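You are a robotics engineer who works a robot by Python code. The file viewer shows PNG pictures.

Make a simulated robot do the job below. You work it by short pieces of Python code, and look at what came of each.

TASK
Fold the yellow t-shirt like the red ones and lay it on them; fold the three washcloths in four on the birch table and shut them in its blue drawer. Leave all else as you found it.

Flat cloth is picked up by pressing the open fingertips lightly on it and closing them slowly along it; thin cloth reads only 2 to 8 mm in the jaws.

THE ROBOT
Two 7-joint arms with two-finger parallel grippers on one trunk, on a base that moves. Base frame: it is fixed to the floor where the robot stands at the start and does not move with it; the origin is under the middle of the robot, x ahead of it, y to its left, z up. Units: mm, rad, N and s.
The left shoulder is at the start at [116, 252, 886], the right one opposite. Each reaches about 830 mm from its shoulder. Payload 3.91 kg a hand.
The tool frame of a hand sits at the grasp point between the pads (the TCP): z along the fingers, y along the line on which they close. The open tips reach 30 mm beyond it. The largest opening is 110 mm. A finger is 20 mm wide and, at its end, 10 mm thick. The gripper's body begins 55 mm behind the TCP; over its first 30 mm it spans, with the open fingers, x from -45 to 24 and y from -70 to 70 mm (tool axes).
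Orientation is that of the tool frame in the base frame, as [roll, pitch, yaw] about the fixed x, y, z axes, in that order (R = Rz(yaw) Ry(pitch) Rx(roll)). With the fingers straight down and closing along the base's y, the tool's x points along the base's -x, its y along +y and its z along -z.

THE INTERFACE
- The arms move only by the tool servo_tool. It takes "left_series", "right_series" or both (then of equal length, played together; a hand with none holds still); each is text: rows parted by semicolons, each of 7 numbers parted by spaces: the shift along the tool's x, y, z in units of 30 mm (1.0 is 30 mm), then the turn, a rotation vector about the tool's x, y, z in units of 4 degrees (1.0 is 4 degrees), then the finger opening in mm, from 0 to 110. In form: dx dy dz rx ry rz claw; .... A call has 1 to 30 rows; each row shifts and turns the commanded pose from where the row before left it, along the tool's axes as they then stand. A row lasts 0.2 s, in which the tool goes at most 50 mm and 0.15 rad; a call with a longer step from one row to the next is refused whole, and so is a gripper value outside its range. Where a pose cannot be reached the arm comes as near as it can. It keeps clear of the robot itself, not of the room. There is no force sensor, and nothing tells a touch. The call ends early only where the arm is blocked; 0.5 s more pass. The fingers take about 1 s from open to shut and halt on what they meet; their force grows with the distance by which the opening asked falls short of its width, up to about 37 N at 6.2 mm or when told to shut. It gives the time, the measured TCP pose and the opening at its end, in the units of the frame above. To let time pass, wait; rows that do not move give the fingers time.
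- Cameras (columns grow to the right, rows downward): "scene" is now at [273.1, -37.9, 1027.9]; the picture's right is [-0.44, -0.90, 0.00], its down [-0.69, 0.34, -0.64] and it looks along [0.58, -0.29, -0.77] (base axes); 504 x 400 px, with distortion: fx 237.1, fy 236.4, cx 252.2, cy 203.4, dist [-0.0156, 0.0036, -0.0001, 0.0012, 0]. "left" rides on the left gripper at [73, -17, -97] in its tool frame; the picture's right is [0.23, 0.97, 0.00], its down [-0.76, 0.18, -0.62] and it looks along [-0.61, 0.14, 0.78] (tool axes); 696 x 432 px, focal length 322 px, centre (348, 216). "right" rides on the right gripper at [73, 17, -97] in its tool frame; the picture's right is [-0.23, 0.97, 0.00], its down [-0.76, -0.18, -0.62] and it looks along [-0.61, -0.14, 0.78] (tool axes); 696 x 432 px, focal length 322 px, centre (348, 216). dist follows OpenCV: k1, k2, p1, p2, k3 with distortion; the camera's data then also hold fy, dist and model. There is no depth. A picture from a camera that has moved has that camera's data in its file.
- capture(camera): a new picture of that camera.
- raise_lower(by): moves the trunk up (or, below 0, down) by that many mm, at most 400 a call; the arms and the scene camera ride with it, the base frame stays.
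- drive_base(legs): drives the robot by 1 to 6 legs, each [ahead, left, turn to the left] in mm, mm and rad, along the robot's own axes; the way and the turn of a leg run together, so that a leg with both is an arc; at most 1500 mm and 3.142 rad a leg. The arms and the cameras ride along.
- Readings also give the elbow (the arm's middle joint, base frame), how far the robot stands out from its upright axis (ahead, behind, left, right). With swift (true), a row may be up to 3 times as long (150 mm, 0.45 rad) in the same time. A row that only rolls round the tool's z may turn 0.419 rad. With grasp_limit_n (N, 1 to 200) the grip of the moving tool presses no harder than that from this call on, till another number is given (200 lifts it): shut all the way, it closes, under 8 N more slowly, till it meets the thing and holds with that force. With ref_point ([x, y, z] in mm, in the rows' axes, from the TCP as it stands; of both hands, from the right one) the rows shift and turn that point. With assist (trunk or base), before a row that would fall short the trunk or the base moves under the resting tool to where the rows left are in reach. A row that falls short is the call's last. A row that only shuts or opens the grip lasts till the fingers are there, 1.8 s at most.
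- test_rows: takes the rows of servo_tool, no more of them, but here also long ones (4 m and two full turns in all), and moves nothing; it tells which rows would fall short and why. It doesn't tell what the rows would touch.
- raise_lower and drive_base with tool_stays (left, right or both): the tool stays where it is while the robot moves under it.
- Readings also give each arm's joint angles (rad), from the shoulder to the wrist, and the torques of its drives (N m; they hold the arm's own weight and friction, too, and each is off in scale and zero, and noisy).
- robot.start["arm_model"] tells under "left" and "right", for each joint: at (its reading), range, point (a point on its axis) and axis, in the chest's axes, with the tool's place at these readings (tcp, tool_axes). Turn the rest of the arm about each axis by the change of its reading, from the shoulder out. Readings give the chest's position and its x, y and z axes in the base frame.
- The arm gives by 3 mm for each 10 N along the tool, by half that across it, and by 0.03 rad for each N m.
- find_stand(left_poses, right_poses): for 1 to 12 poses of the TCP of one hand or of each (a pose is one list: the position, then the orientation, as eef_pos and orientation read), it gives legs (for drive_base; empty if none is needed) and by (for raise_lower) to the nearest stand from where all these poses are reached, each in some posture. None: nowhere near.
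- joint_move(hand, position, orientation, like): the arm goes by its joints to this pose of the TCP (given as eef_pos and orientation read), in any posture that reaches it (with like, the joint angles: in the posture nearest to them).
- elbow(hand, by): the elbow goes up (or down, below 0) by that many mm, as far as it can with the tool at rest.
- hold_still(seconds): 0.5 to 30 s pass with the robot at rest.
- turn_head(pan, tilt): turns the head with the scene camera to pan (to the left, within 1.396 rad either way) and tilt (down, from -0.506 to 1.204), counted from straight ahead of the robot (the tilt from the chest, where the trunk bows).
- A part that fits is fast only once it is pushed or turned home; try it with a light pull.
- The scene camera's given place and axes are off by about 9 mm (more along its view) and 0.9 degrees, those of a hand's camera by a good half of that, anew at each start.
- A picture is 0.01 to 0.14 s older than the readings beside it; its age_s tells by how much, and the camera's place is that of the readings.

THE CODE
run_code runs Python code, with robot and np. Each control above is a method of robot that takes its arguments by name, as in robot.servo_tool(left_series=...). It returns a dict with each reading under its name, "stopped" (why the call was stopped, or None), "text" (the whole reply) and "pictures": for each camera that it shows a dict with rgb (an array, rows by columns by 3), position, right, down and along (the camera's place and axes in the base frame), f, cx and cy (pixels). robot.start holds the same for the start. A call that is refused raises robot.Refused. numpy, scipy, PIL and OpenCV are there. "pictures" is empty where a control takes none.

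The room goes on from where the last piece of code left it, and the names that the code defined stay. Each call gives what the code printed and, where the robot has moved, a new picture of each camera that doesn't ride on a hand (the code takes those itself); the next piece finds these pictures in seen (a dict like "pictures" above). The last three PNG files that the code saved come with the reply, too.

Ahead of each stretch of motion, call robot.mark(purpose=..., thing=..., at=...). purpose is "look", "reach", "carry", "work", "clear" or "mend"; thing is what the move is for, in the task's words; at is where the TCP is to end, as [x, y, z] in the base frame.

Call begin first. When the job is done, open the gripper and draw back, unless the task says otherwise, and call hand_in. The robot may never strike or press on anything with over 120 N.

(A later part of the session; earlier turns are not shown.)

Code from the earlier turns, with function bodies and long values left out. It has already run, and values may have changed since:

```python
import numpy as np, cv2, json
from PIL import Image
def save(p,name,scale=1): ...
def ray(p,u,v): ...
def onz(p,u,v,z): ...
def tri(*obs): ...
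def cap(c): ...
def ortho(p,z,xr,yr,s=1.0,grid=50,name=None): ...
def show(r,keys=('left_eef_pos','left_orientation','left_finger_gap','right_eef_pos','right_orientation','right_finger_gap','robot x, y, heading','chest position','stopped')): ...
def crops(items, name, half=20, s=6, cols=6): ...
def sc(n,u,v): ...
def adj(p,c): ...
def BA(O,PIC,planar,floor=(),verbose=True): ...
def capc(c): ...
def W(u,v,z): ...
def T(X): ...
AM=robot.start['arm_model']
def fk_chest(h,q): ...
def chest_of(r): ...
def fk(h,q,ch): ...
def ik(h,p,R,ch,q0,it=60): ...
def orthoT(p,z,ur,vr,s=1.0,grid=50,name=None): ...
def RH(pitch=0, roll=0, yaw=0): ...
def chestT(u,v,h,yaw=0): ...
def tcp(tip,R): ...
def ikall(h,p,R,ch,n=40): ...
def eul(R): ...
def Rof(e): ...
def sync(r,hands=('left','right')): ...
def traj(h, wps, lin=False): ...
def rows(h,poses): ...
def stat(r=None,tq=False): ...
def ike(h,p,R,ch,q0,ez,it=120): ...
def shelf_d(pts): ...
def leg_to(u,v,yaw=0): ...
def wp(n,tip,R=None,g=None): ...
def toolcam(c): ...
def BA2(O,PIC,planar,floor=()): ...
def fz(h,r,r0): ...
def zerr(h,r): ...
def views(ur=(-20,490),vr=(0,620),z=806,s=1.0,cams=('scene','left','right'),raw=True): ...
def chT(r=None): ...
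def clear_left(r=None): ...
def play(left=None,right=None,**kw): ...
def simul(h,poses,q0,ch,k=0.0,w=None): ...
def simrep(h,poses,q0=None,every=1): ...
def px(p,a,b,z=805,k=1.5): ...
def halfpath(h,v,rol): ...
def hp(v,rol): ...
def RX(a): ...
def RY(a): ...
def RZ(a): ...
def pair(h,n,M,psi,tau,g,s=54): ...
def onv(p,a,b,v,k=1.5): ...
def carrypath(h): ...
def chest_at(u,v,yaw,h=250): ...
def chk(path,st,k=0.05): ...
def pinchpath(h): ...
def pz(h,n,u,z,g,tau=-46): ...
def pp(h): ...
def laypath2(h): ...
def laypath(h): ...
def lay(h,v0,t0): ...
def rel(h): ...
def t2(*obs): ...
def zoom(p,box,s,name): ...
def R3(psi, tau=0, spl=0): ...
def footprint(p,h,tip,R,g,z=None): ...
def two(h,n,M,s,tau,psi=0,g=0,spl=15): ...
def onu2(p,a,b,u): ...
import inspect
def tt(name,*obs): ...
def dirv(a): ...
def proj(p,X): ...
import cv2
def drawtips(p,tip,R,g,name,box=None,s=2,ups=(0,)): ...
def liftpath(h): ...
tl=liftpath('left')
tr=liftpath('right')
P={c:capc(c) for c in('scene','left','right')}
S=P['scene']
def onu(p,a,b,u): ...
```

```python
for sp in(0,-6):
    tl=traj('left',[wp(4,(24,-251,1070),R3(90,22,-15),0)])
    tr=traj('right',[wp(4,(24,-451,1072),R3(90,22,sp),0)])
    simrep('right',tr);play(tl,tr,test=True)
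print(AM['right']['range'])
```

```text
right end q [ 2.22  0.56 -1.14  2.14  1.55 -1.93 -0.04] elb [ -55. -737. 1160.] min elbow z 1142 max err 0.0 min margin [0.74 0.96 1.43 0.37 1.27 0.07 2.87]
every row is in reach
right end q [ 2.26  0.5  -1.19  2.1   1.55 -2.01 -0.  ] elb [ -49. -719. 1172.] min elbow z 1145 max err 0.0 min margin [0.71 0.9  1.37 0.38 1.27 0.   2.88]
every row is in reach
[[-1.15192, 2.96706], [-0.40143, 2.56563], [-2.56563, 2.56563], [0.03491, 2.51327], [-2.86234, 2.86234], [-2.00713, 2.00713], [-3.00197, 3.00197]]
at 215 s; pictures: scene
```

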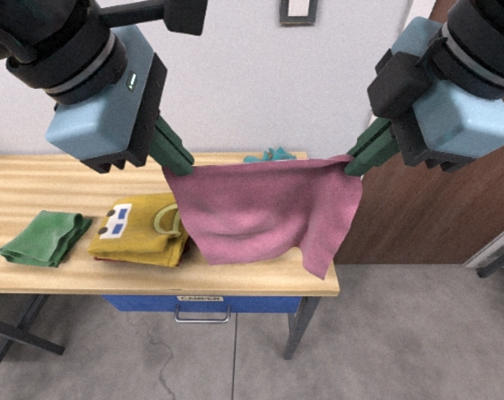

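```python
tl=traj('left',[wp(4,(24,-250,1072),R3(90,22,-15),0)])
tr=traj('right',[wp(4,(24,-450,1074),R3(90,22,-5),0)])
robot.mark(purpose='work',thing='pink washcloth',at=[float(x) for x in tl[-1][0]])
play(tl,tr)
P={c:capc(c) for c in('scene','left','right')}
zoom(P['scene'],(140,120,400,310),4,'scene.png');save(P['left'],'left.png',1.5);save(P['right'],'right.png',1.5)
```

```text
left tip(T) [  23.7 -248.9 1072.3] err [-0.3  1.1  0.3] rot err 0.004 gap 2.5 q [ 2.23  0.64 -1.17  2.17 -1.56  1.62 -0.08] elb [ -71.   97. 1161.] 
right tip(T) [  23.4 -448.7 1074.9] err [-0.6  1.2  0.9] rot err 0.002 gap 4.6 q [ 2.47  0.55 -1.41  2.1   1.66 -1.8  -0.01] elb [ -71. -733. 1224.] 
t 216.2 stopped None
at 218 s; pictures: scene, scene.png, left.png, right.png
```

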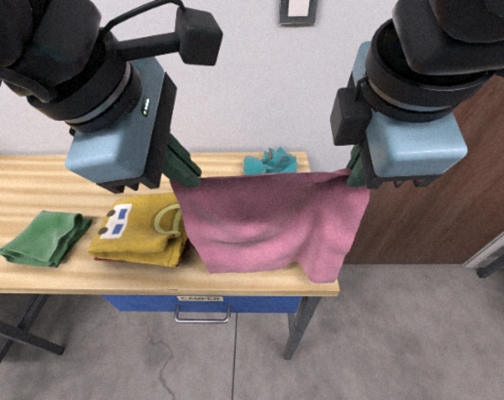

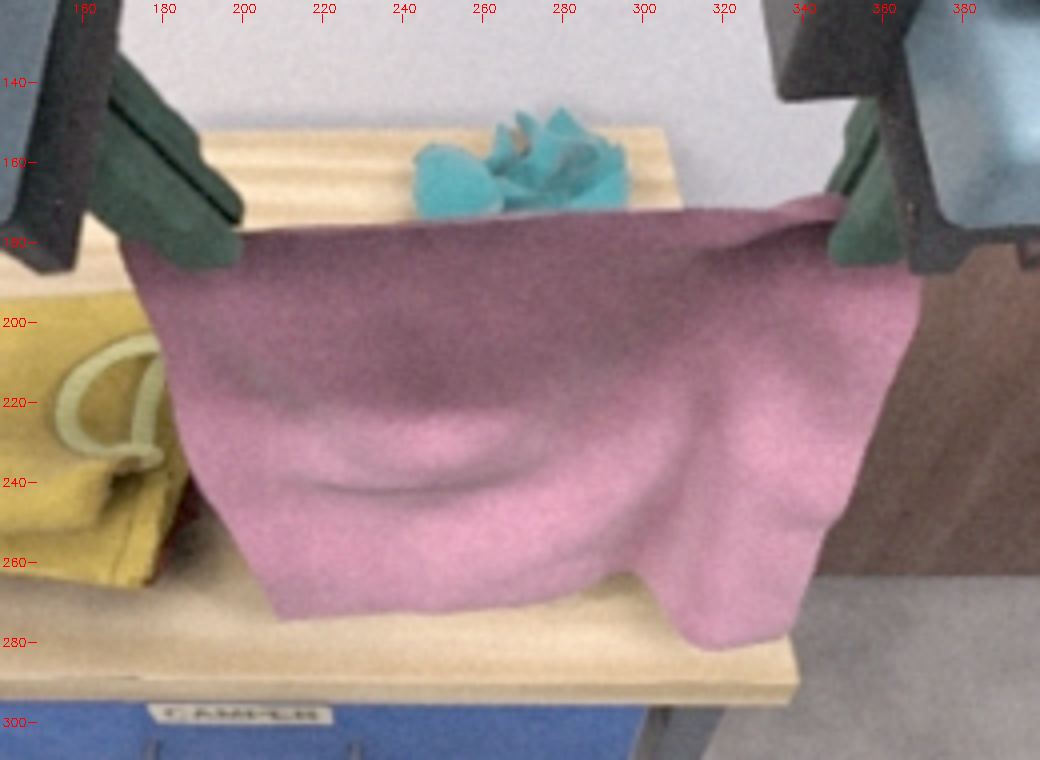

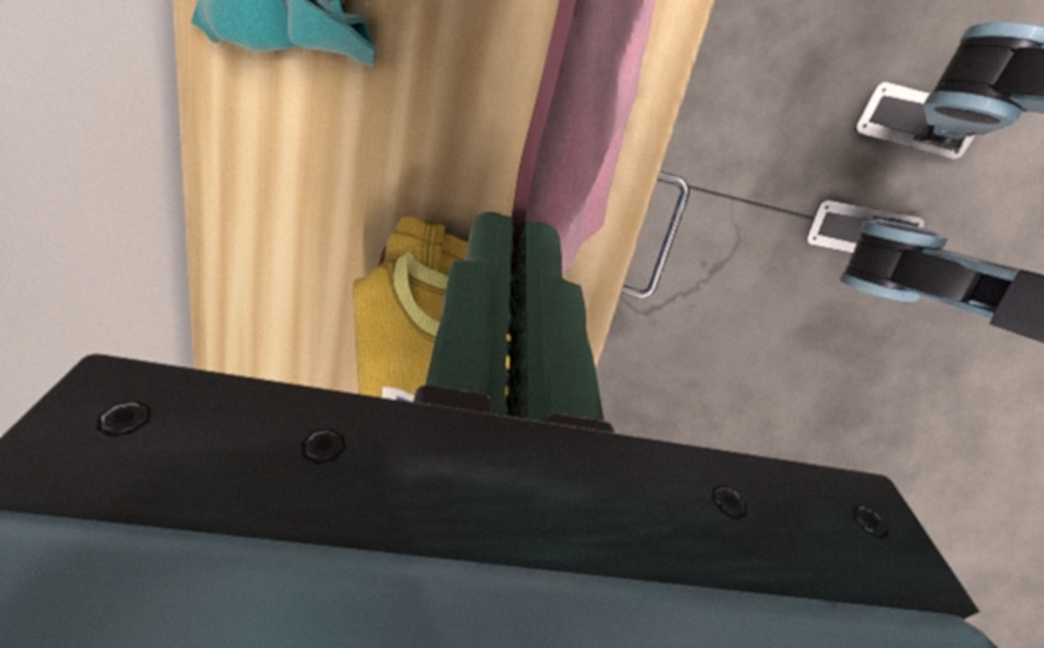

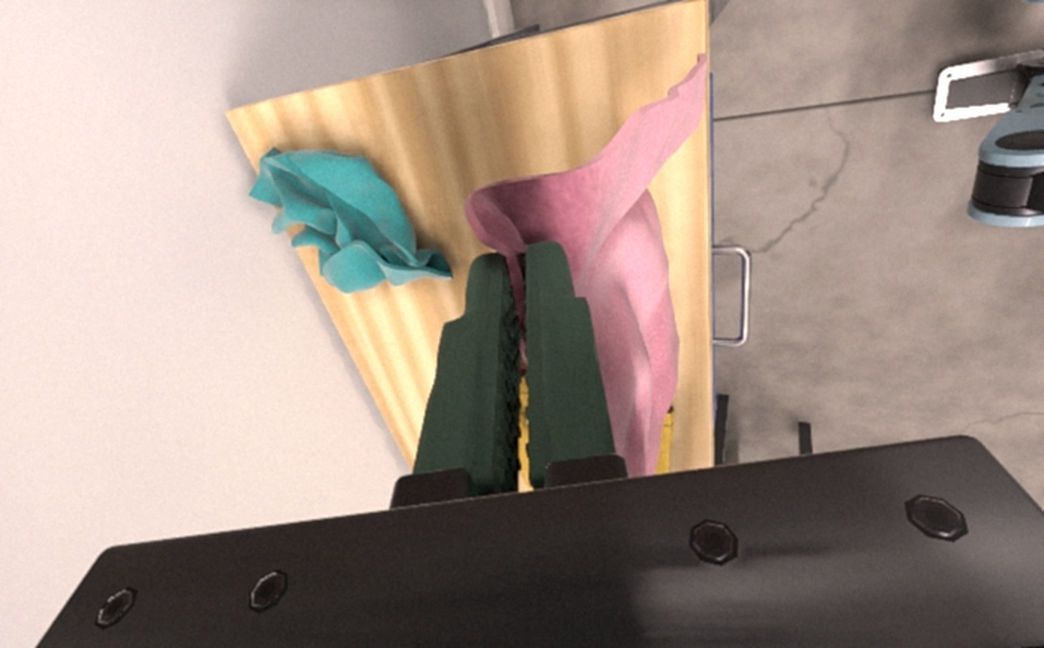

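```python
S=P['scene']
tt('BR',(S,338,277),(P['right'],703/1.5,55/1.5))
for n,a,b in(('TL',169,180),('BL',209,274),('BR',338,277),('mid',255,272),('pleat',297,262),('R',369,195),('ltip',191,186),('rtip',355,185)):
    print(n,[onu(S,a,b,u).round(0) for u in(0,15,30,45)])
print(px(S,176,265,820,1),px(S,186,235,840,1))
```

```text
BR (array([  -6.4, -469.1,  871.7]), [1.1, 1.1])
TL [array([   0., -230., 1089.]), array([  15., -222., 1076.]), array([  30., -215., 1063.]), array([  45., -208., 1050.])]
BL [array([   0., -242.,  866.]), array([  15., -236.,  837.]), array([  30., -229.,  807.]), array([  45., -223.,  778.])]
BR [array([   0., -475.,  857.]), array([  15., -486.,  827.]), array([  30., -497.,  797.]), array([  45., -508.,  767.])]
mid [array([   0., -325.,  875.]), array([  15., -325.,  846.]), array([  30., -324.,  817.]), array([  45., -324.,  789.])]
pleat [array([   0., -395.,  910.]), array([  15., -400.,  884.]), array([  30., -405.,  858.]), array([  45., -409.,  831.])]
R [array([   0., -461., 1065.]), array([  15., -470., 1050.]), array([  30., -480., 1035.]), array([  45., -490., 1021.])]
ltip [array([   0., -253., 1080.]), array([  15., -247., 1066.]), array([  30., -242., 1053.]), array([  45., -236., 1039.])]
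rtip [array([   0., -440., 1080.]), array([  15., -448., 1067.]), array([  30., -456., 1053.]), array([  45., -464., 1040.])]
[  43.2 -160.1  820. ] [ 105.5 -172.6  840. ]
at 218 s; pictures: none, as the robot has not moved
```

```python
def lay(h):
    v=-251 if h=='left' else -451
    sp=-14 if h=='left' else -3
    pts=[(2,42,1042,22),(3,105,1000,22),(3,165,955,24),(3,205,915,26)]
    return traj(h,[wp(n,(u,v,z),R3(90,t,sp),0) for n,u,z,t in pts])
tl,tr=lay('left'),lay('right')
simrep('right',tr);play(tl,tr,test=True)
robot.mark(purpose='work',thing='pink washcloth',at=[float(x) for x in tl[-1][0]])
play(tl,tr)
P=views((-20,280),(-520,-160),805,1.3,('scene','left','right'))
```

```text
right end q [ 2.15  0.48 -1.64  1.65  1.18 -1.41 -0.34] elb [ -38. -711. 1124.] min elbow z 1124 max err 0.0 min margin [0.54 0.88 0.93 0.39 1.25 0.25 2.66]
every row is in reach
left tip(T) [ 205.  -250.3  914.7] err [-0.   0.7 -0.3] rot err 0.001 gap 2.5 q [ 1.94  0.53 -1.38  1.67 -1.97  1.28 -0.48] elb [ -50.   64. 1070.] 
right tip(T) [ 204.1 -449.2  915.1] err [-0.9  1.8  0.2] rot err 0.006 gap 4.6 q [ 2.16  0.47 -1.66  1.64  1.2  -1.4  -0.34] elb [ -37. -708. 1130.] 
t 220.6 stopped None
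Traceback (most recent call last):
  File "code25", line 9, in views
    Image.fromarray(np.hstack([orthoT(P[c],z,ur,vr,s) for c in cams])).save('o1.png')
                               ~~~~~~^^^^^^^^^^^^^^^^
  File "code11", line 35, in orthoT
    return ortho(q,z,ur,vr,s,grid,name)
  File "code4", line 6, in ortho
    uv,zz=proj(p,P); uv[zz<=0]=-10
          ~~~~^^^^^
  File "code110", line 14, in proj
    d=W(*X)-np.array(p['position']);z=d@np.array(p['along'])
      ~^^^^
TypeError: W() takes 3 positional arguments but 183379 were given
at 221 s; pictures: scene, left.png, right.png
```

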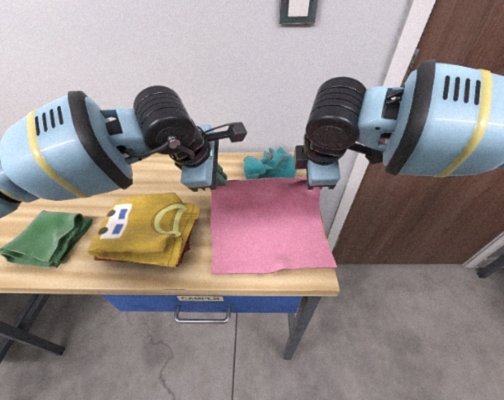

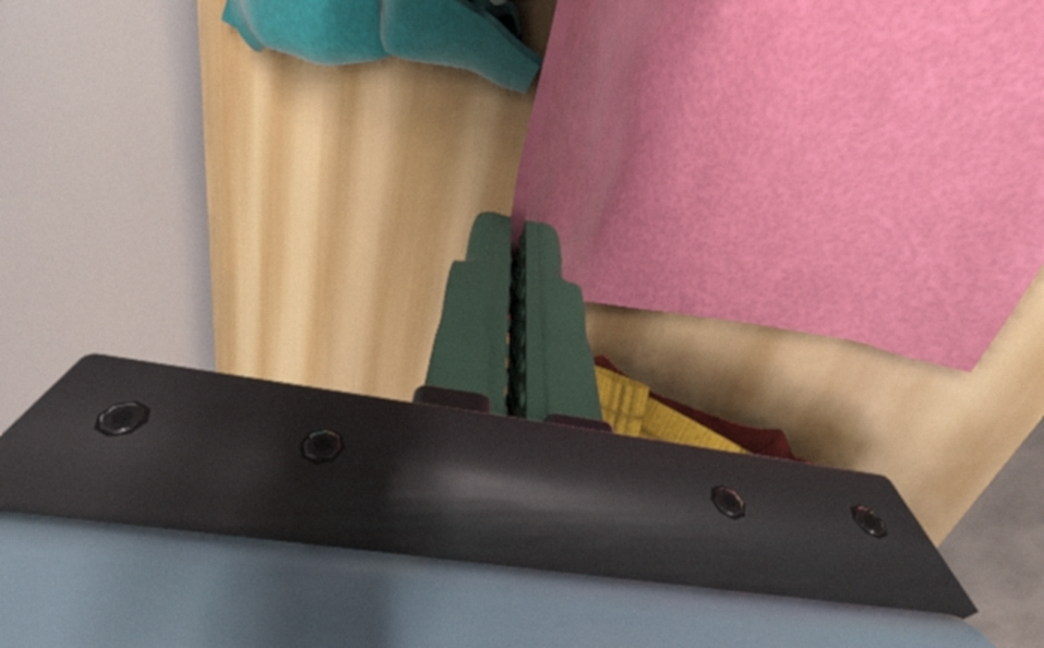

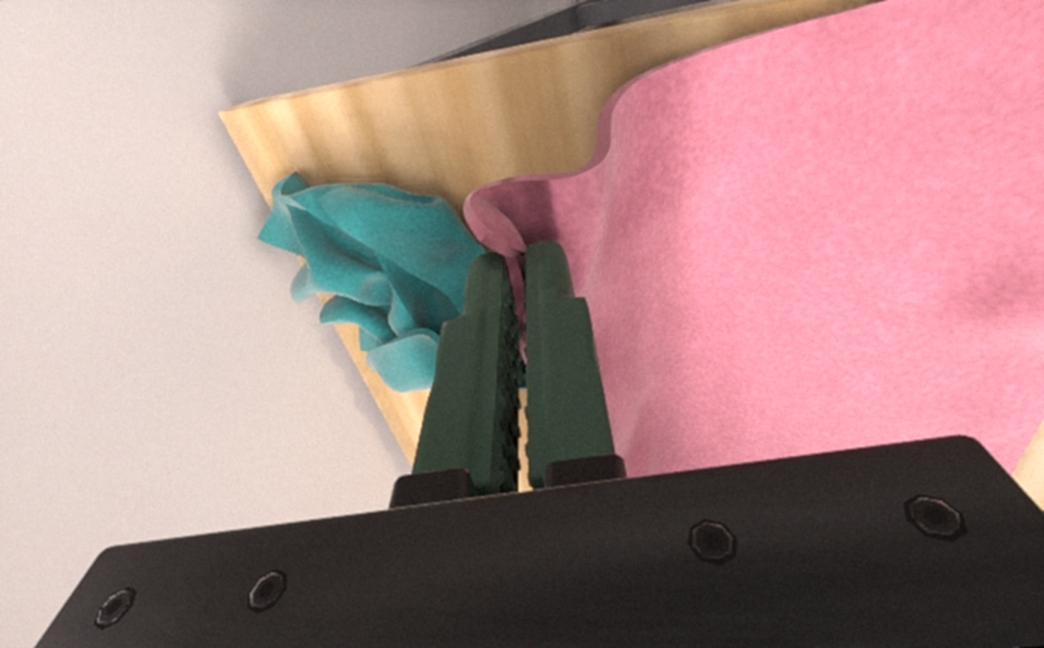

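```python
S=capc('scene');print({k:v for k,v in S.items() if k!='rgb'})
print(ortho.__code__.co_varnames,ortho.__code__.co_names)
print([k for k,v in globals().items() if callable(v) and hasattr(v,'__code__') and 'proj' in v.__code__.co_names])
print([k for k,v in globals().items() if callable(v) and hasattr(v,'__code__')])
```

```text
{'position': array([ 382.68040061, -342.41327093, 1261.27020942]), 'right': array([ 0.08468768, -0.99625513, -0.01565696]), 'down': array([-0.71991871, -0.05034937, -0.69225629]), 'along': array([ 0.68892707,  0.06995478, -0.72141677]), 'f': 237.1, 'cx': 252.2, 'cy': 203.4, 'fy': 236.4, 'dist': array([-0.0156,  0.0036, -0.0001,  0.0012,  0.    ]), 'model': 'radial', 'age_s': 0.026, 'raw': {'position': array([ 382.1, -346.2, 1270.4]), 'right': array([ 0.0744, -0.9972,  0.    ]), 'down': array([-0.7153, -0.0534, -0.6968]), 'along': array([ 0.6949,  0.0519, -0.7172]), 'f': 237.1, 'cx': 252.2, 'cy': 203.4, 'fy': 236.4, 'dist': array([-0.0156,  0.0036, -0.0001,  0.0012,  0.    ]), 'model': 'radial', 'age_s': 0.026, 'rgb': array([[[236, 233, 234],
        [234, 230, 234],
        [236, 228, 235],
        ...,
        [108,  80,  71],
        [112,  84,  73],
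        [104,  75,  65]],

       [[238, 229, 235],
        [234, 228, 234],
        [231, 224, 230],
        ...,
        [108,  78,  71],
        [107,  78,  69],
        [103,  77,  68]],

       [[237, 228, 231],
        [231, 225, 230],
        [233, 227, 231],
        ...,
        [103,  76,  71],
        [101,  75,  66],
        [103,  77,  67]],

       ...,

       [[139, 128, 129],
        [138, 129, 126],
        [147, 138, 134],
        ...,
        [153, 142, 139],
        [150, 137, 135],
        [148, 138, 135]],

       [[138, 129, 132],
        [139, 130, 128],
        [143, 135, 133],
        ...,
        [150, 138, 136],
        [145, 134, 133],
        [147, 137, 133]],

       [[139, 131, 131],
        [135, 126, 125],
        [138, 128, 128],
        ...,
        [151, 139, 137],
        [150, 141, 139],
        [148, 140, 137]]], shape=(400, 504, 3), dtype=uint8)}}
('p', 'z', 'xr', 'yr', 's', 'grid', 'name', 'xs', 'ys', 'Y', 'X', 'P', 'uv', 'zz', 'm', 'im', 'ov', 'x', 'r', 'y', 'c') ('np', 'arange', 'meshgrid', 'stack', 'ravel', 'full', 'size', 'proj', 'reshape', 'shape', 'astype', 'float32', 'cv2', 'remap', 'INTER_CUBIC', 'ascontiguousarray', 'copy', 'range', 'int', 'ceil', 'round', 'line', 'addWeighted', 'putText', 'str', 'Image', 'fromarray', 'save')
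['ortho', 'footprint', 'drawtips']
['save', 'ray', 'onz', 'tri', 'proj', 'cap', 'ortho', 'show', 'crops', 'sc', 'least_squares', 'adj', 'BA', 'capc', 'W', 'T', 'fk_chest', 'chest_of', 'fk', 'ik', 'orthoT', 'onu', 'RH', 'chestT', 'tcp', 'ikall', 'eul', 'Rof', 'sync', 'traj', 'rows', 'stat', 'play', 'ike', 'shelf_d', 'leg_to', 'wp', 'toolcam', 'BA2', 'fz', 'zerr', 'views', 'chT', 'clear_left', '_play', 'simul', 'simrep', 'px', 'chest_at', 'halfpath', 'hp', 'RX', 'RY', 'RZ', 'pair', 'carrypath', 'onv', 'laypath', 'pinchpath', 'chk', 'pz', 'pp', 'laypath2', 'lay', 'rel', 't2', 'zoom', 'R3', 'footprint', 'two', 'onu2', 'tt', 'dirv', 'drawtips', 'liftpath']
at 221 s; pictures: none, as the robot has not moved
```

```python
def proj(p,P):
    d=np.atleast_2d(np.array(P,float))-np.array(p['position']);zz=d@np.array(p['along'])
    zs=np.where(np.abs(zz)<1e-6,1e-6,zz)
    x=(d@np.array(p['right']))/zs;y=(d@np.array(p['down']))/zs
    if p.get('dist') is not None:
        k1,k2,p1,p2,k3=p['dist'];r2=np.minimum(x*x+y*y,6);k=1+k1*r2+k2*r2**2+k3*r2**3
        x,y=x*k+2*p1*x*y+p2*(r2+2*x*x),y*k+p1*(r2+2*y*y)+2*p2*x*y
    return np.stack([p['cx']+p['f']*x,p['cy']+p.get('fy',p['f'])*y],-1),zz
def prT(p,X): return proj(p,W(*X))[0][0]
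def drawtips(p,tip,R,g,name,box=None,s=2,ups=(0,)):
    im=cv2.resize(np.array(p['rgb']),None,fx=s,fy=s,interpolation=cv2.INTER_CUBIC)
    for up in ups:
        for sg in(1,-1):
            c=[np.array(tip)-R[:,2]*up+R[:,0]*a+R[:,1]*sg*(g/2+b) for a,b in((-10,0),(10,0),(10,10),(-10,10))]
            cv2.polylines(im,[np.array([(prT(p,x)+.5)*s for x in c]).astype(np.int32)],True,(255,255,0) if up==0 else (0,255,255),1)
    if box: im=im[int(box[1]*s):int(box[3]*s),int(box[0]*s):int(box[2]*s)]
    Image.fromarray(im).save(name)
print(prT(S,px(S,100,300,805,1)))
P=views((-20,280),(-520,-160),805,1.3,('scene','left','right'),raw=False)
zoom(P['scene'],(190,160,350,300),6,'z1.png')
print(px(P['left'],972,370,805),px(P['scene'],212,273.5,805,1),px(P['scene'],336,267,805,1))
```

```text
[100.00415072 299.99192027]
[  32.1 -232.7  805. ] [  32.4 -234.6  805. ] [  48.6 -495.1  805. ]
at 221 s; pictures: o1.png, z1.png
```

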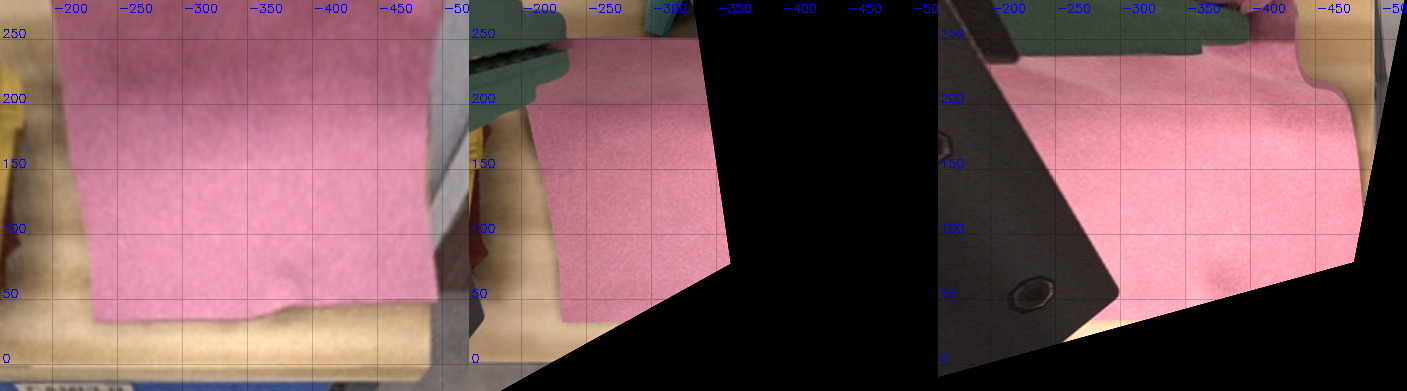

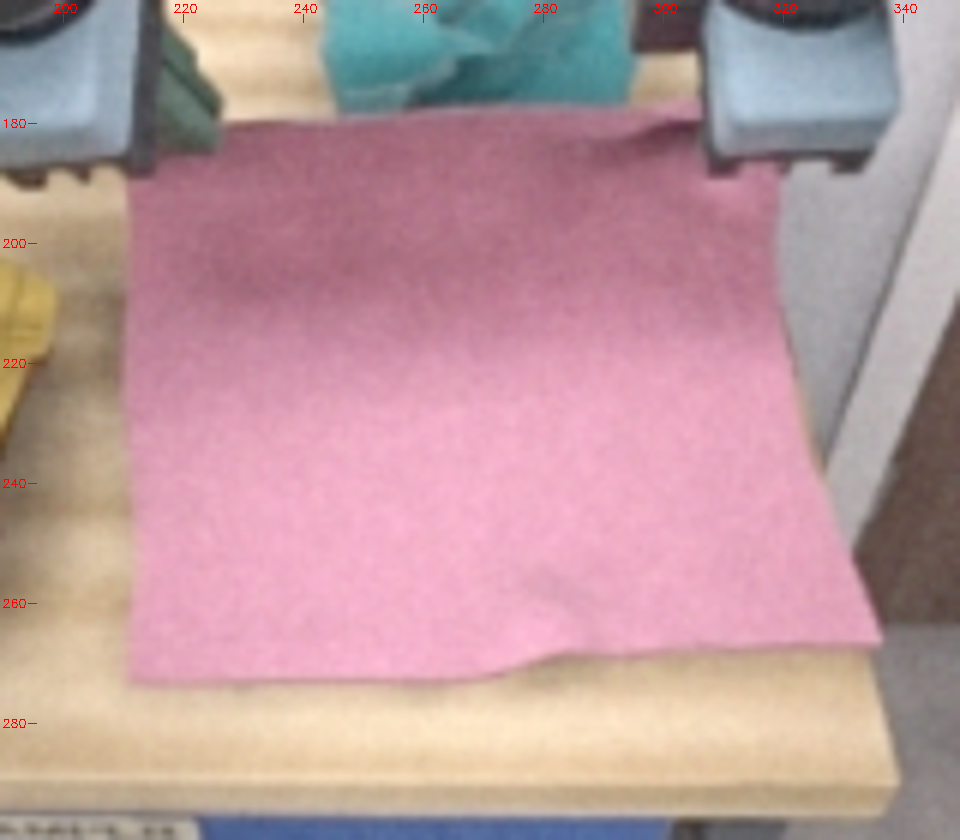

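```python
tl=traj('left',[wp(3,(137,-253,911),R3(92,30,-14),0),wp(3,(80,-257,869),R3(94,38,-12),0),wp(3,(50,-259,819),R3(95,46,-10),0)])
tr=traj('right',[wp(3,(152,-451.5,908),R3(92,30,0),0),wp(3,(101,-455,866),R3(94,38,3),0),wp(3,(72,-457,819),R3(95,46,4),0)])
simrep('left',tl);simrep('right',tr);play(tl,tr,test=True)
```

```text
shelf [615, 609, 604, 603, 605, 610, 617, 624, 633]
left end q [ 1.7   0.56 -1.7   2.3  -2.86  1.58  0.22] elb [-75.  72. 991.] min elbow z 991 max err 0.0 min margin [1.03 0.96 0.86 0.21 0.01 0.42 2.61]
right end q [ 1.9   0.73 -1.88  2.32  0.34 -1.35  0.16] elb [ -86. -785. 1049.] min elbow z 1049 max err 0.0 min margin [0.8  0.92 0.68 0.2  1.69 0.62 2.71]
every row is in reach
at 221 s; pictures: scene
```

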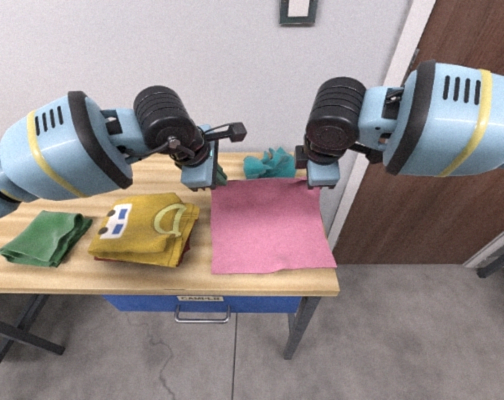

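```python
tl=traj('left',[wp(3,(137,-253,911),R3(92,29,-14),0),wp(3,(80,-257,869),R3(94,34,-12),0),wp(3,(50,-259,819),R3(95,38,-11),0)])
tr=traj('right',[wp(3,(152,-451.5,908),R3(92,30,0),0),wp(3,(101,-455,866),R3(94,37,3),0),wp(3,(72,-457,819),R3(95,44,4),0)])
simrep('left',tl)
robot.mark(purpose='work',thing='pink washcloth',at=[float(x) for x in tl[-1][0]])
play(tl,tr)
P=views((-20,280),(-520,-160),808,1.3,('scene','left','right'))
```

```text
shelf [615, 609, 605, 604, 606, 609, 614, 619, 624]
left end q [ 1.72  0.59 -1.64  2.28 -2.65  1.51  0.17] elb [ -75.   80. 1002.] min elbow z 1002 max err 0.0 min margin [1.03 0.97 0.93 0.24 0.21 0.5  2.6 ]
left tip(T) [  49.4 -258.7  819.6] err [-0.6  0.4  0.6] rot err 0.004 gap 2.5 q [ 1.74  0.59 -1.65  2.28 -2.65  1.5   0.18] elb [ -74.   80. 1005.] 
right tip(T) [  70.7 -455.   819.7] err [-1.2  1.7  0.9] rot err 0.01 gap 4.6 q [ 1.92  0.73 -1.87  2.31  0.42 -1.34  0.14] elb [ -84. -784. 1054.] 
t 222.8 stopped None
at 223 s; pictures: scene, left.png, right.png, o1.png
```

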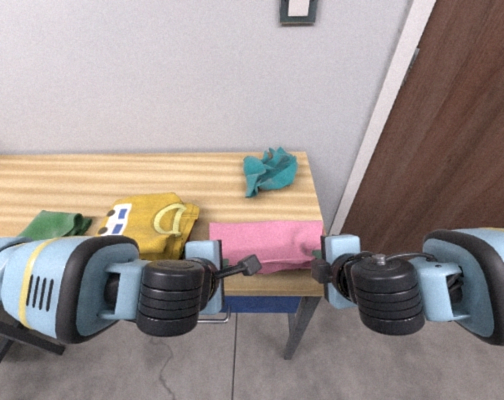

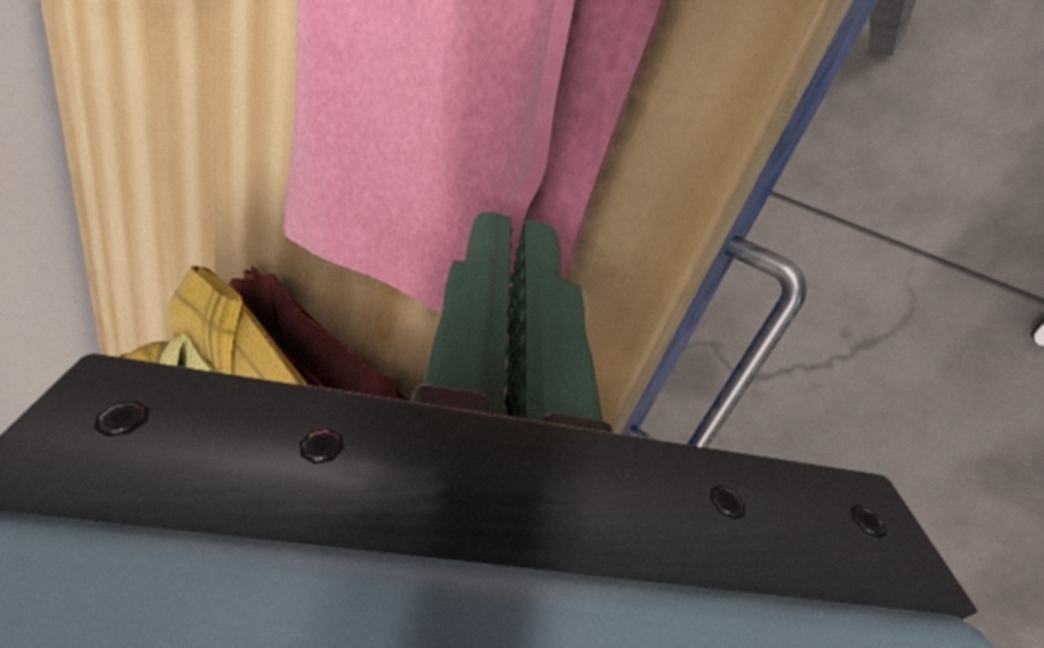

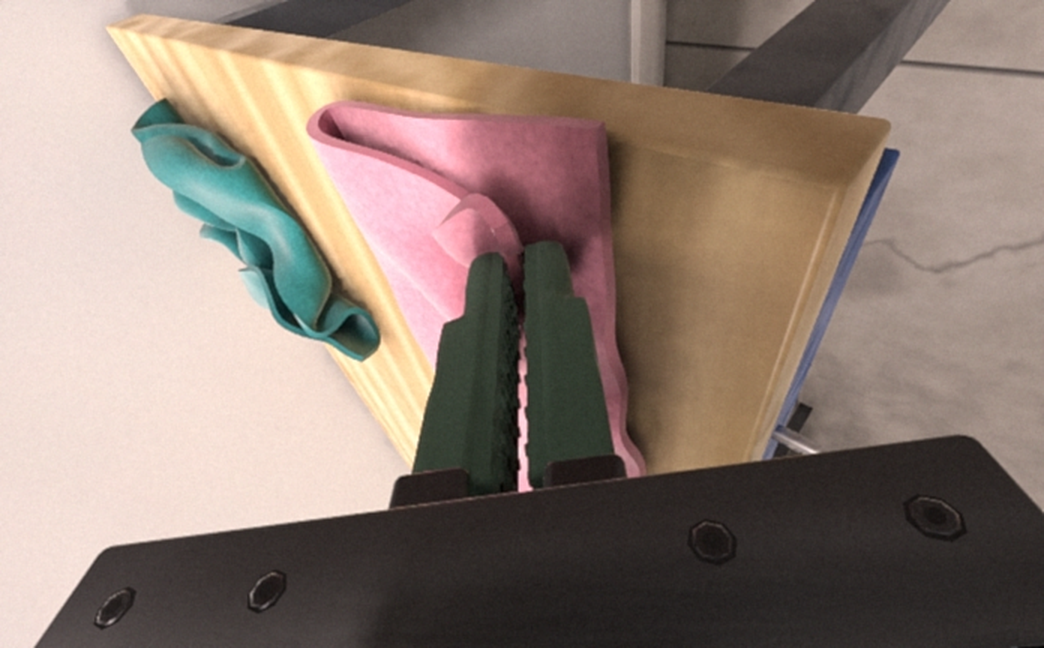

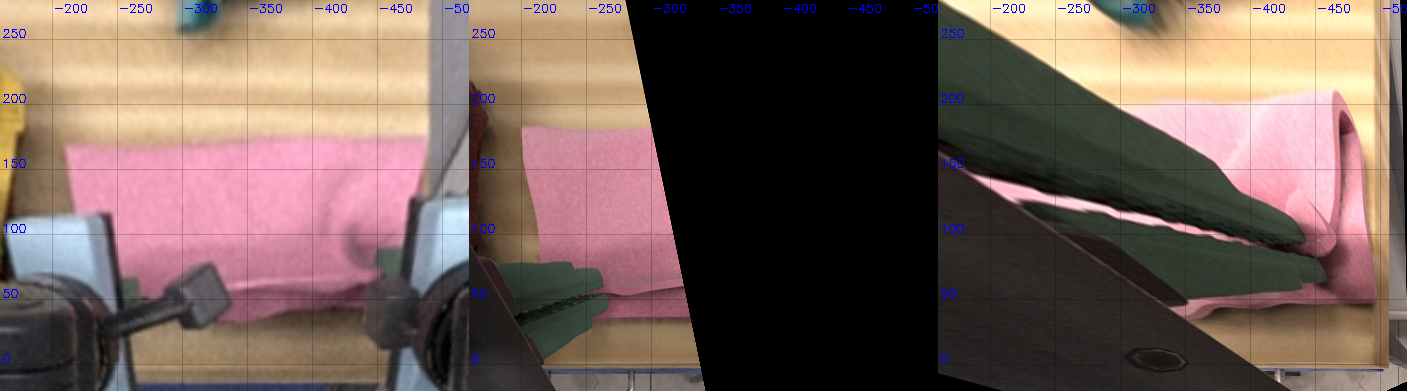

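```python
RLl=R3(95,38,-11);RRr=R3(95,44,4)
tl=traj('left',[wp(2,(43,-263,817),RLl,0),wp(2,(41,-263,824),RLl,22),wp(2,(22,-263,836),R3(95,32,-11),24),wp(5,(50,-215,930),R3(95,15,-15),34),wp(4,(110,-170,975),R3(95,15,-15),34)])
tr=traj('right',[wp(2,(66,-461,818),RRr,0),wp(2,(63,-462,826),RRr,24),wp(2,(36,-468,832),R3(95,38,4),26),wp(5,(65,-470,890),R3(55,14,6),36),wp(4,(100,-468,885),RH(5,8,5),42)])
simrep('left',tl);simrep('right',tr);play(tl,tr,test=True)
```

```text
shelf [626, 627, 627, 626, 625, 623, 615, 603, 591, 582, 577, 574, 571, 570, 570]
left end q [ 2.01  0.81 -1.25  1.96 -1.67  1.51 -0.38] elb [ -98.  140. 1097.] min elbow z 1002 max err 0.0 min margin [0.96 0.98 0.91 0.18 0.2  0.44 2.62]
right end q [ 1.97  0.67 -1.44  1.84  1.48 -1.49  1.08] elb [ -69. -767. 1079.] min elbow z 1052 max err 0.0 min margin [0.89 1.03 0.68 0.1  1.39 0.42 1.92]
every row is in reach
at 223 s; pictures: scene
```

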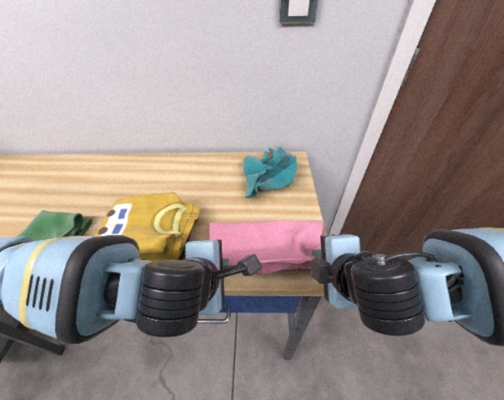

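```python
tl=traj('left',[wp(2,(43,-263,817),RLl,0),wp(2,(41,-263,824),RLl,22),wp(2,(22,-263,836),R3(95,32,-11),24),wp(4,(40,-205,935),R3(95,18,-15),34),wp(5,(90,-50,975),R3(95,15,-15),34)])
robot.mark(purpose='clear',thing='pink washcloth',at=[float(x) for x in tr[-1][0]])
play(tl,tr)
P=views((-20,280),(-520,-160),808,1.3,('scene','left','right'),raw=False)
save(P['right'],'right.png',1.5);zoom(P['scene'],(190,190,350,300),6,'z1.png')
```

```text
left tip(T) [ 89.5 -48.9 975.1] err [-0.5  1.2  0.1] rot err 0.006 gap 34.1 q [ 1.94  1.13 -1.16  2.01 -1.56  1.48 -0.66] elb [-183.  210. 1094.] 
right tip(T) [  99.9 -466.8  885.1] err [-0.1  1.1  0.1] rot err 0.004 gap 41.8 q [ 1.97  0.67 -1.44  1.83  1.48 -1.49  1.08] elb [ -69. -767. 1079.] 
t 227.6 stopped None
at 228 s; pictures: scene, o1.png, right.png, z1.png
```

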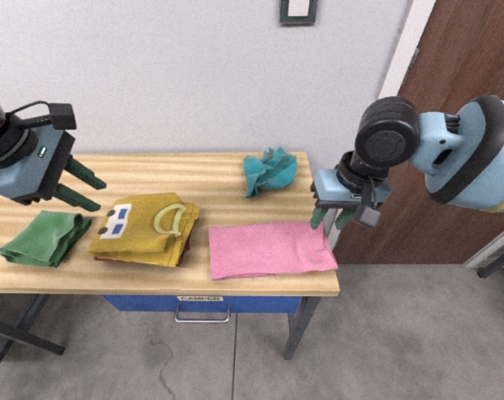

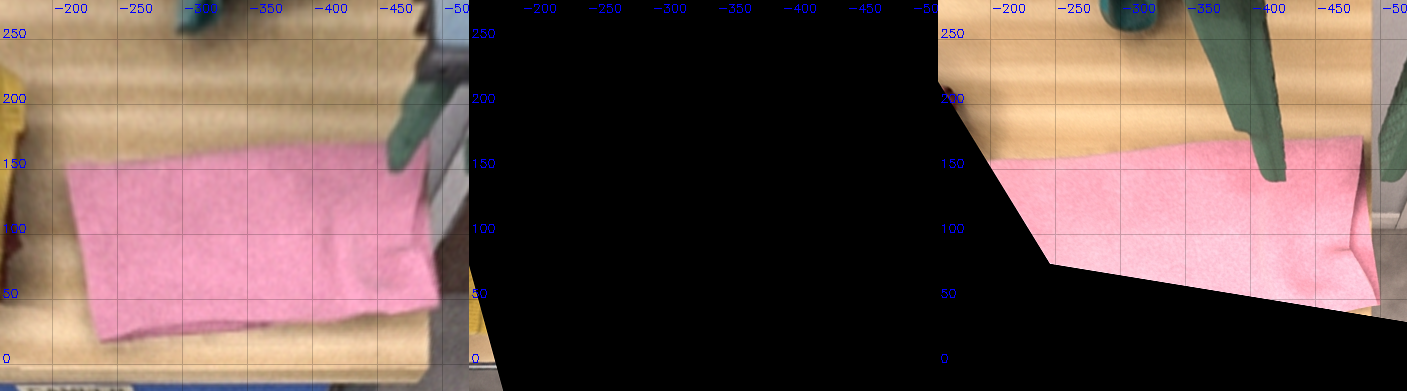

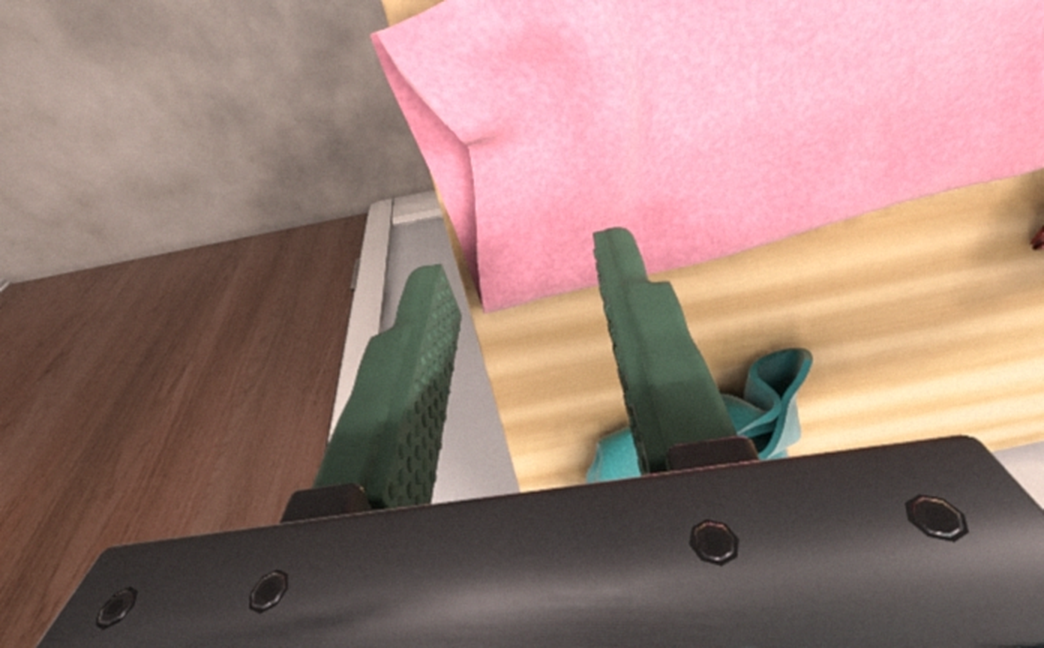

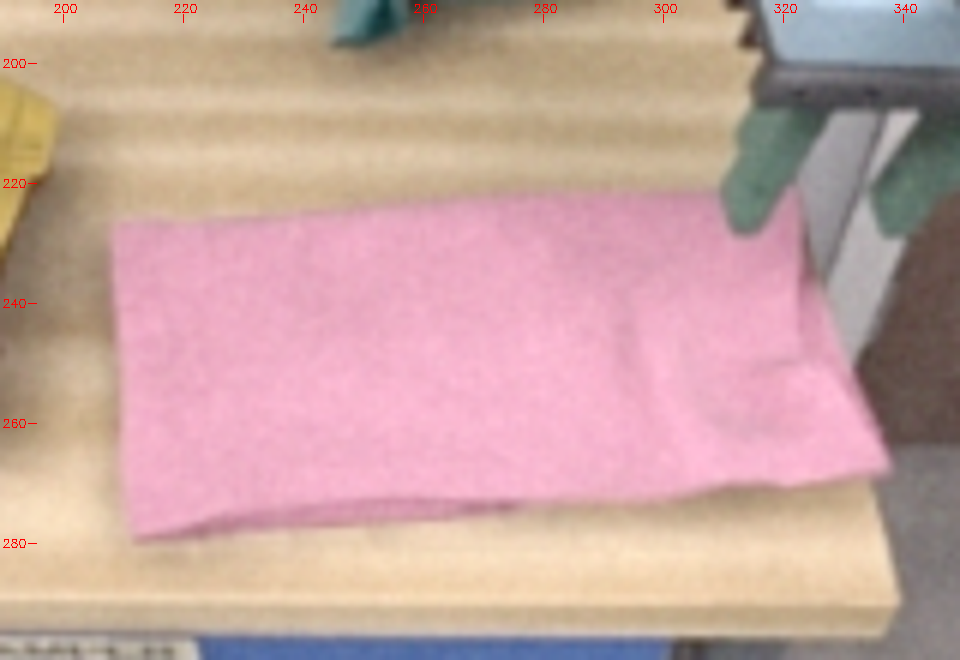

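```python
tE=np.array([106,-474.5,804.5]);RE=RH(0,6,5)
tr=traj('right',[wp(2,tE+[0,0,25],RE,42),wp(2,tE,RE,42)])
robot.mark(purpose='reach',thing='pink washcloth',at=[float(x) for x in tr[-1][0]])
play(None,tr)
pr=capc('right');save(pr,'right.png',1.5);zoom(pr,(230,60,470,260),4.5,'z1.png')
```

```text
left tip(T) [ 89.1 -49.1 975.5] err [-0.9  1.   0.5] rot err 0.006 gap 34.1 q [ 1.94  1.13 -1.16  2.01 -1.56  1.48 -0.66] elb [-183.  210. 1094.] 
right tip(T) [ 105.3 -472.9  806.6] err [-0.7  1.6  2.1] rot err 0.005 gap 41.8 q [ 1.85  0.62 -1.49  1.7   1.43 -1.44  0.98] elb [ -66. -752. 1042.] 
t 228.8 stopped None
at 229 s; pictures: scene, right.png, z1.png
```

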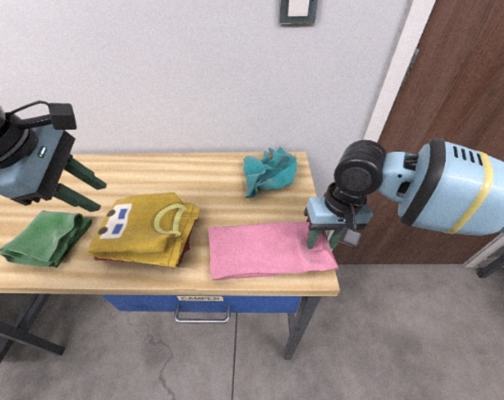

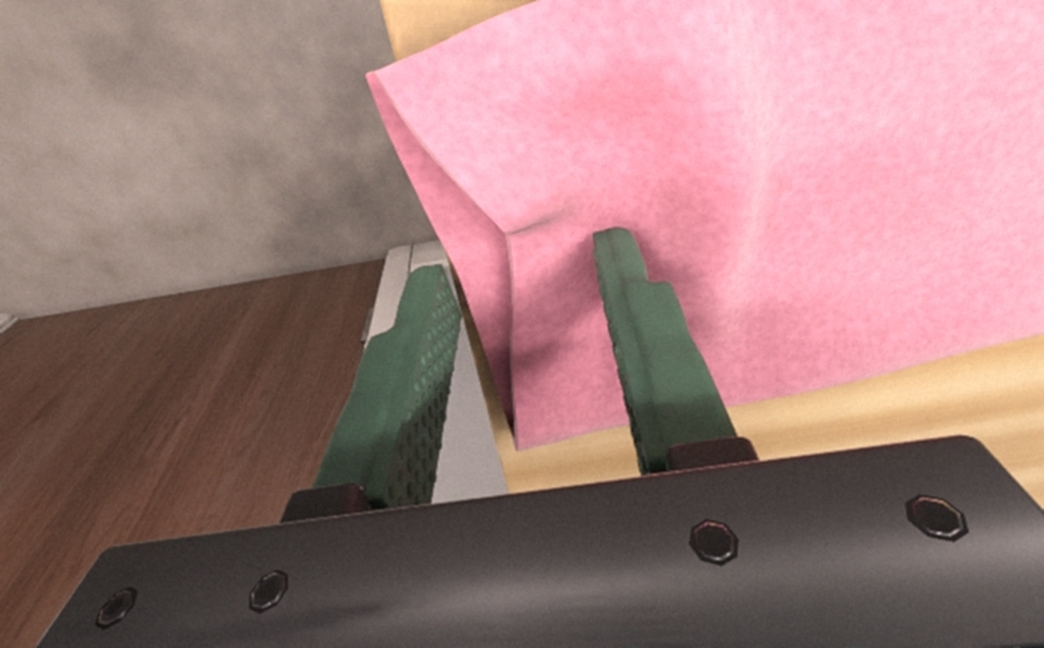

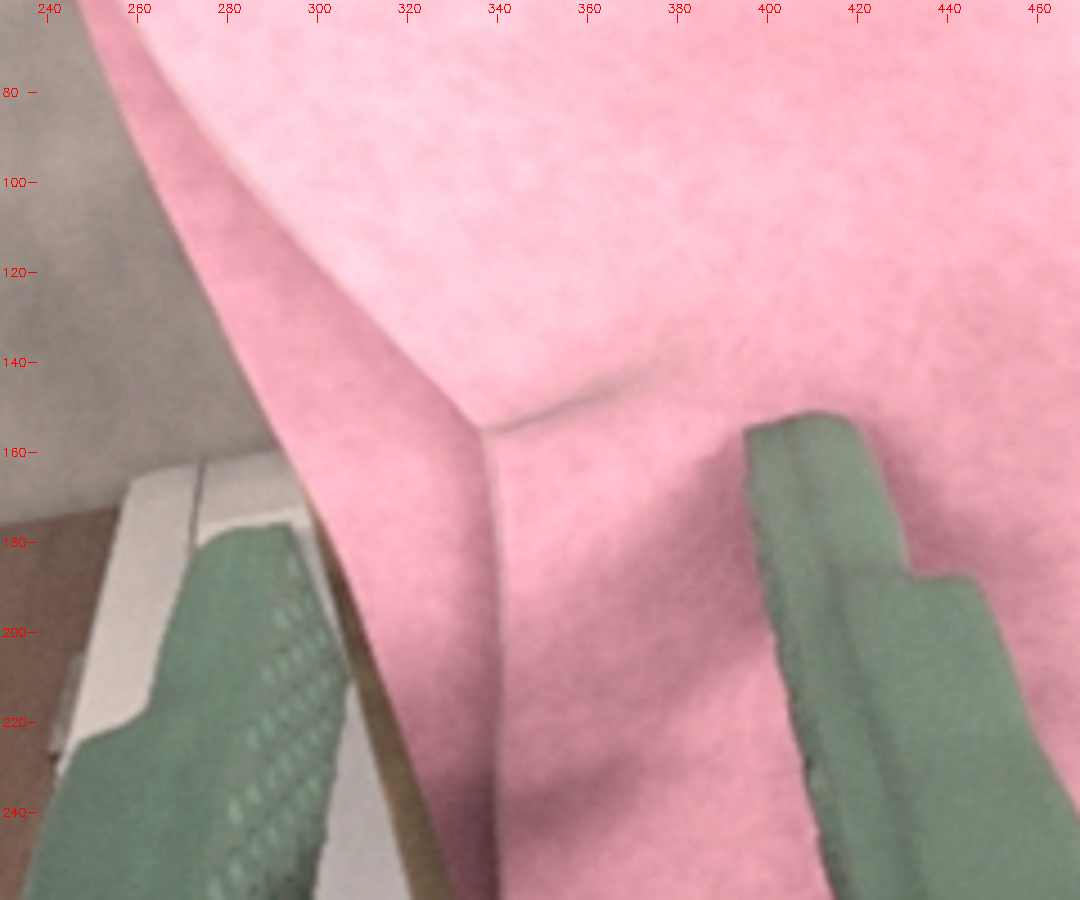

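```python
nE=dirv(95)
wr=[]
for g,ln,dz in((37,7,0),(32,9,0),(27,11,.3),(22,13,.6),(17,15,1),(12,17,1.3),(6,17,1.6),(0,17,1.6)):
    wr.append(wp(1,tE+nE*(42-max(g,8))/2*.85+[0,0,dz],RH(0,ln,5),g))
wr.append((1,None,None,0))
tr=traj('right',wr,True)
robot.mark(purpose='reach',thing='pink washcloth',at=[float(x) for x in tr[-1][0]])
play(None,tr)
P=views((-20,280),(-520,-160),808,1.5,('scene','right'))
```

```text
left tip(T) [ 89.1 -49.1 975.3] err [-0.9  1.   0.3] rot err 0.006 gap 34.1 q [ 1.94  1.13 -1.16  2.01 -1.56  1.48 -0.66] elb [-183.  210. 1094.] 
right tip(T) [ 105.  -459.4  809.4] err [0.2 0.7 3.3] rot err 0.003 gap 7.7 q [ 1.8   0.68 -1.44  1.72  1.5  -1.3   0.91] elb [ -80. -771. 1031.] 
t 230.9 stopped None
at 231 s; pictures: scene, right.png, o1.png
```

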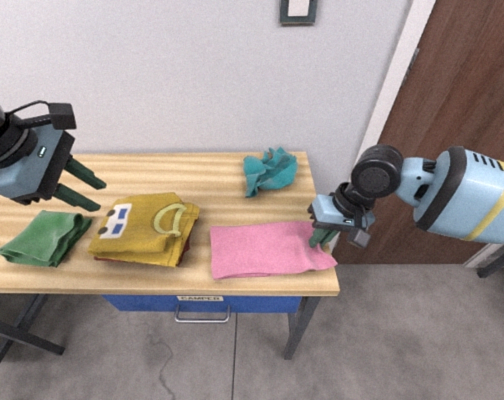

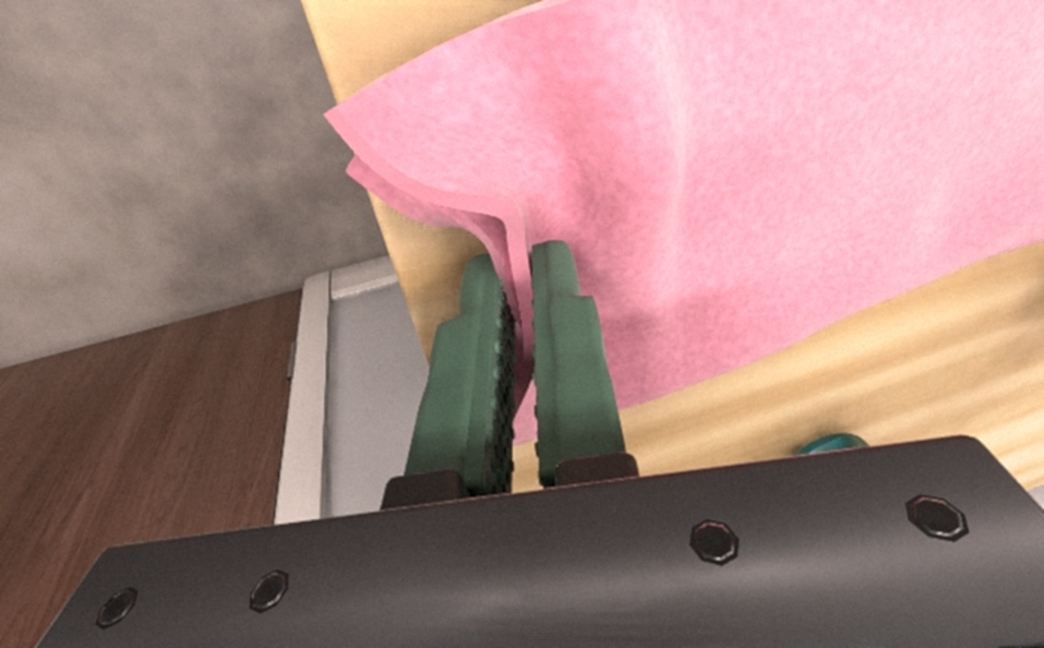

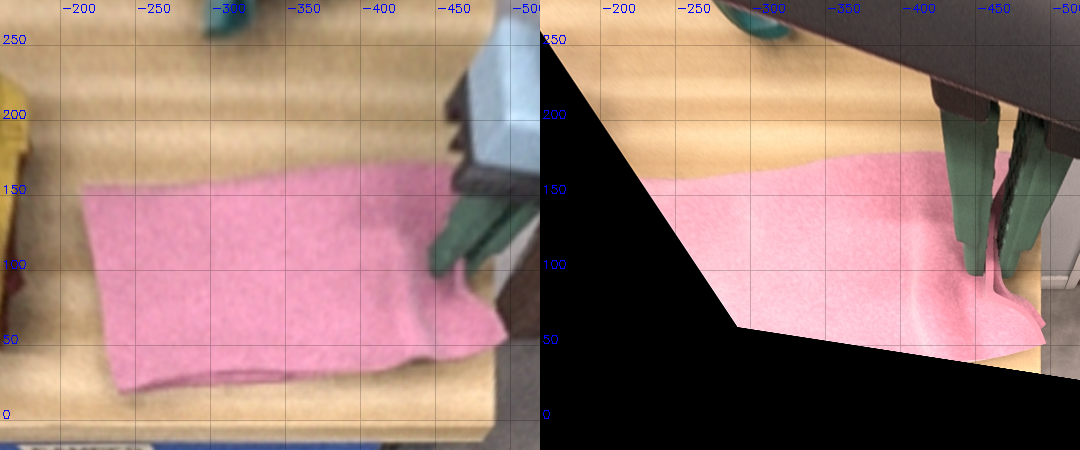

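```python
rl,pt=-22,10
w=[wp(3,(102,-423,865),RH(pt*.2,8,6),0),wp(4,(97,-357,902),RH(pt*.5,rl*.3,7),0),wp(4,(92,-294,869),RH(pt*.85,rl*.8,8),0),wp(3,(90,-266,826),RH(pt,rl,8),0)]
w2=[wp(2,(89.5,-262,829),RH(pt,rl,8),26),wp(3,(86,-222,832),RH(pt,rl*.3,8),26),wp(4,(100,-260,930),RH(10,5,20),30)]
tr=traj('right',w);simrep('right',traj('right',w+w2));play(None,traj('right',w+w2),test=True)
```

```text
right end q [ 2.1   0.07 -1.48  1.48  1.42 -1.56  1.07] elb [ -14. -577. 1115.] min elbow z 1043 max err 0.0 min margin [0.86 0.15 0.82 0.78 1.37 0.24 1.72]
every row is in reach
at 231 s; pictures: scene
```

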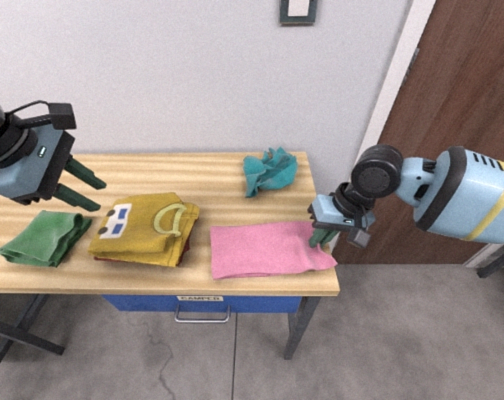

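```python
robot.mark(purpose='work',thing='pink washcloth',at=[float(x) for x in tr[-1][0]])
play(None,tr)
P=views((-20,280),(-460,-140),810,1.4,('scene','left','right'))
```

```text
left tip(T) [ 89.4 -49.  975.2] err [-0.6  1.1  0.2] rot err 0.006 gap 34.1 q [ 1.94  1.13 -1.16  2.01 -1.56  1.48 -0.66] elb [-183.  210. 1094.] 
right tip(T) [  89.7 -264.5  826.7] err [-0.4  1.4  0.7] rot err 0.004 gap 6.8 q [ 2.01 -0.24 -1.74  1.14  1.32 -1.75  1.21] elb [ -33. -476. 1078.] 
t 234.1 stopped None
at 234 s; pictures: scene, left.png, right.png, o1.png
```

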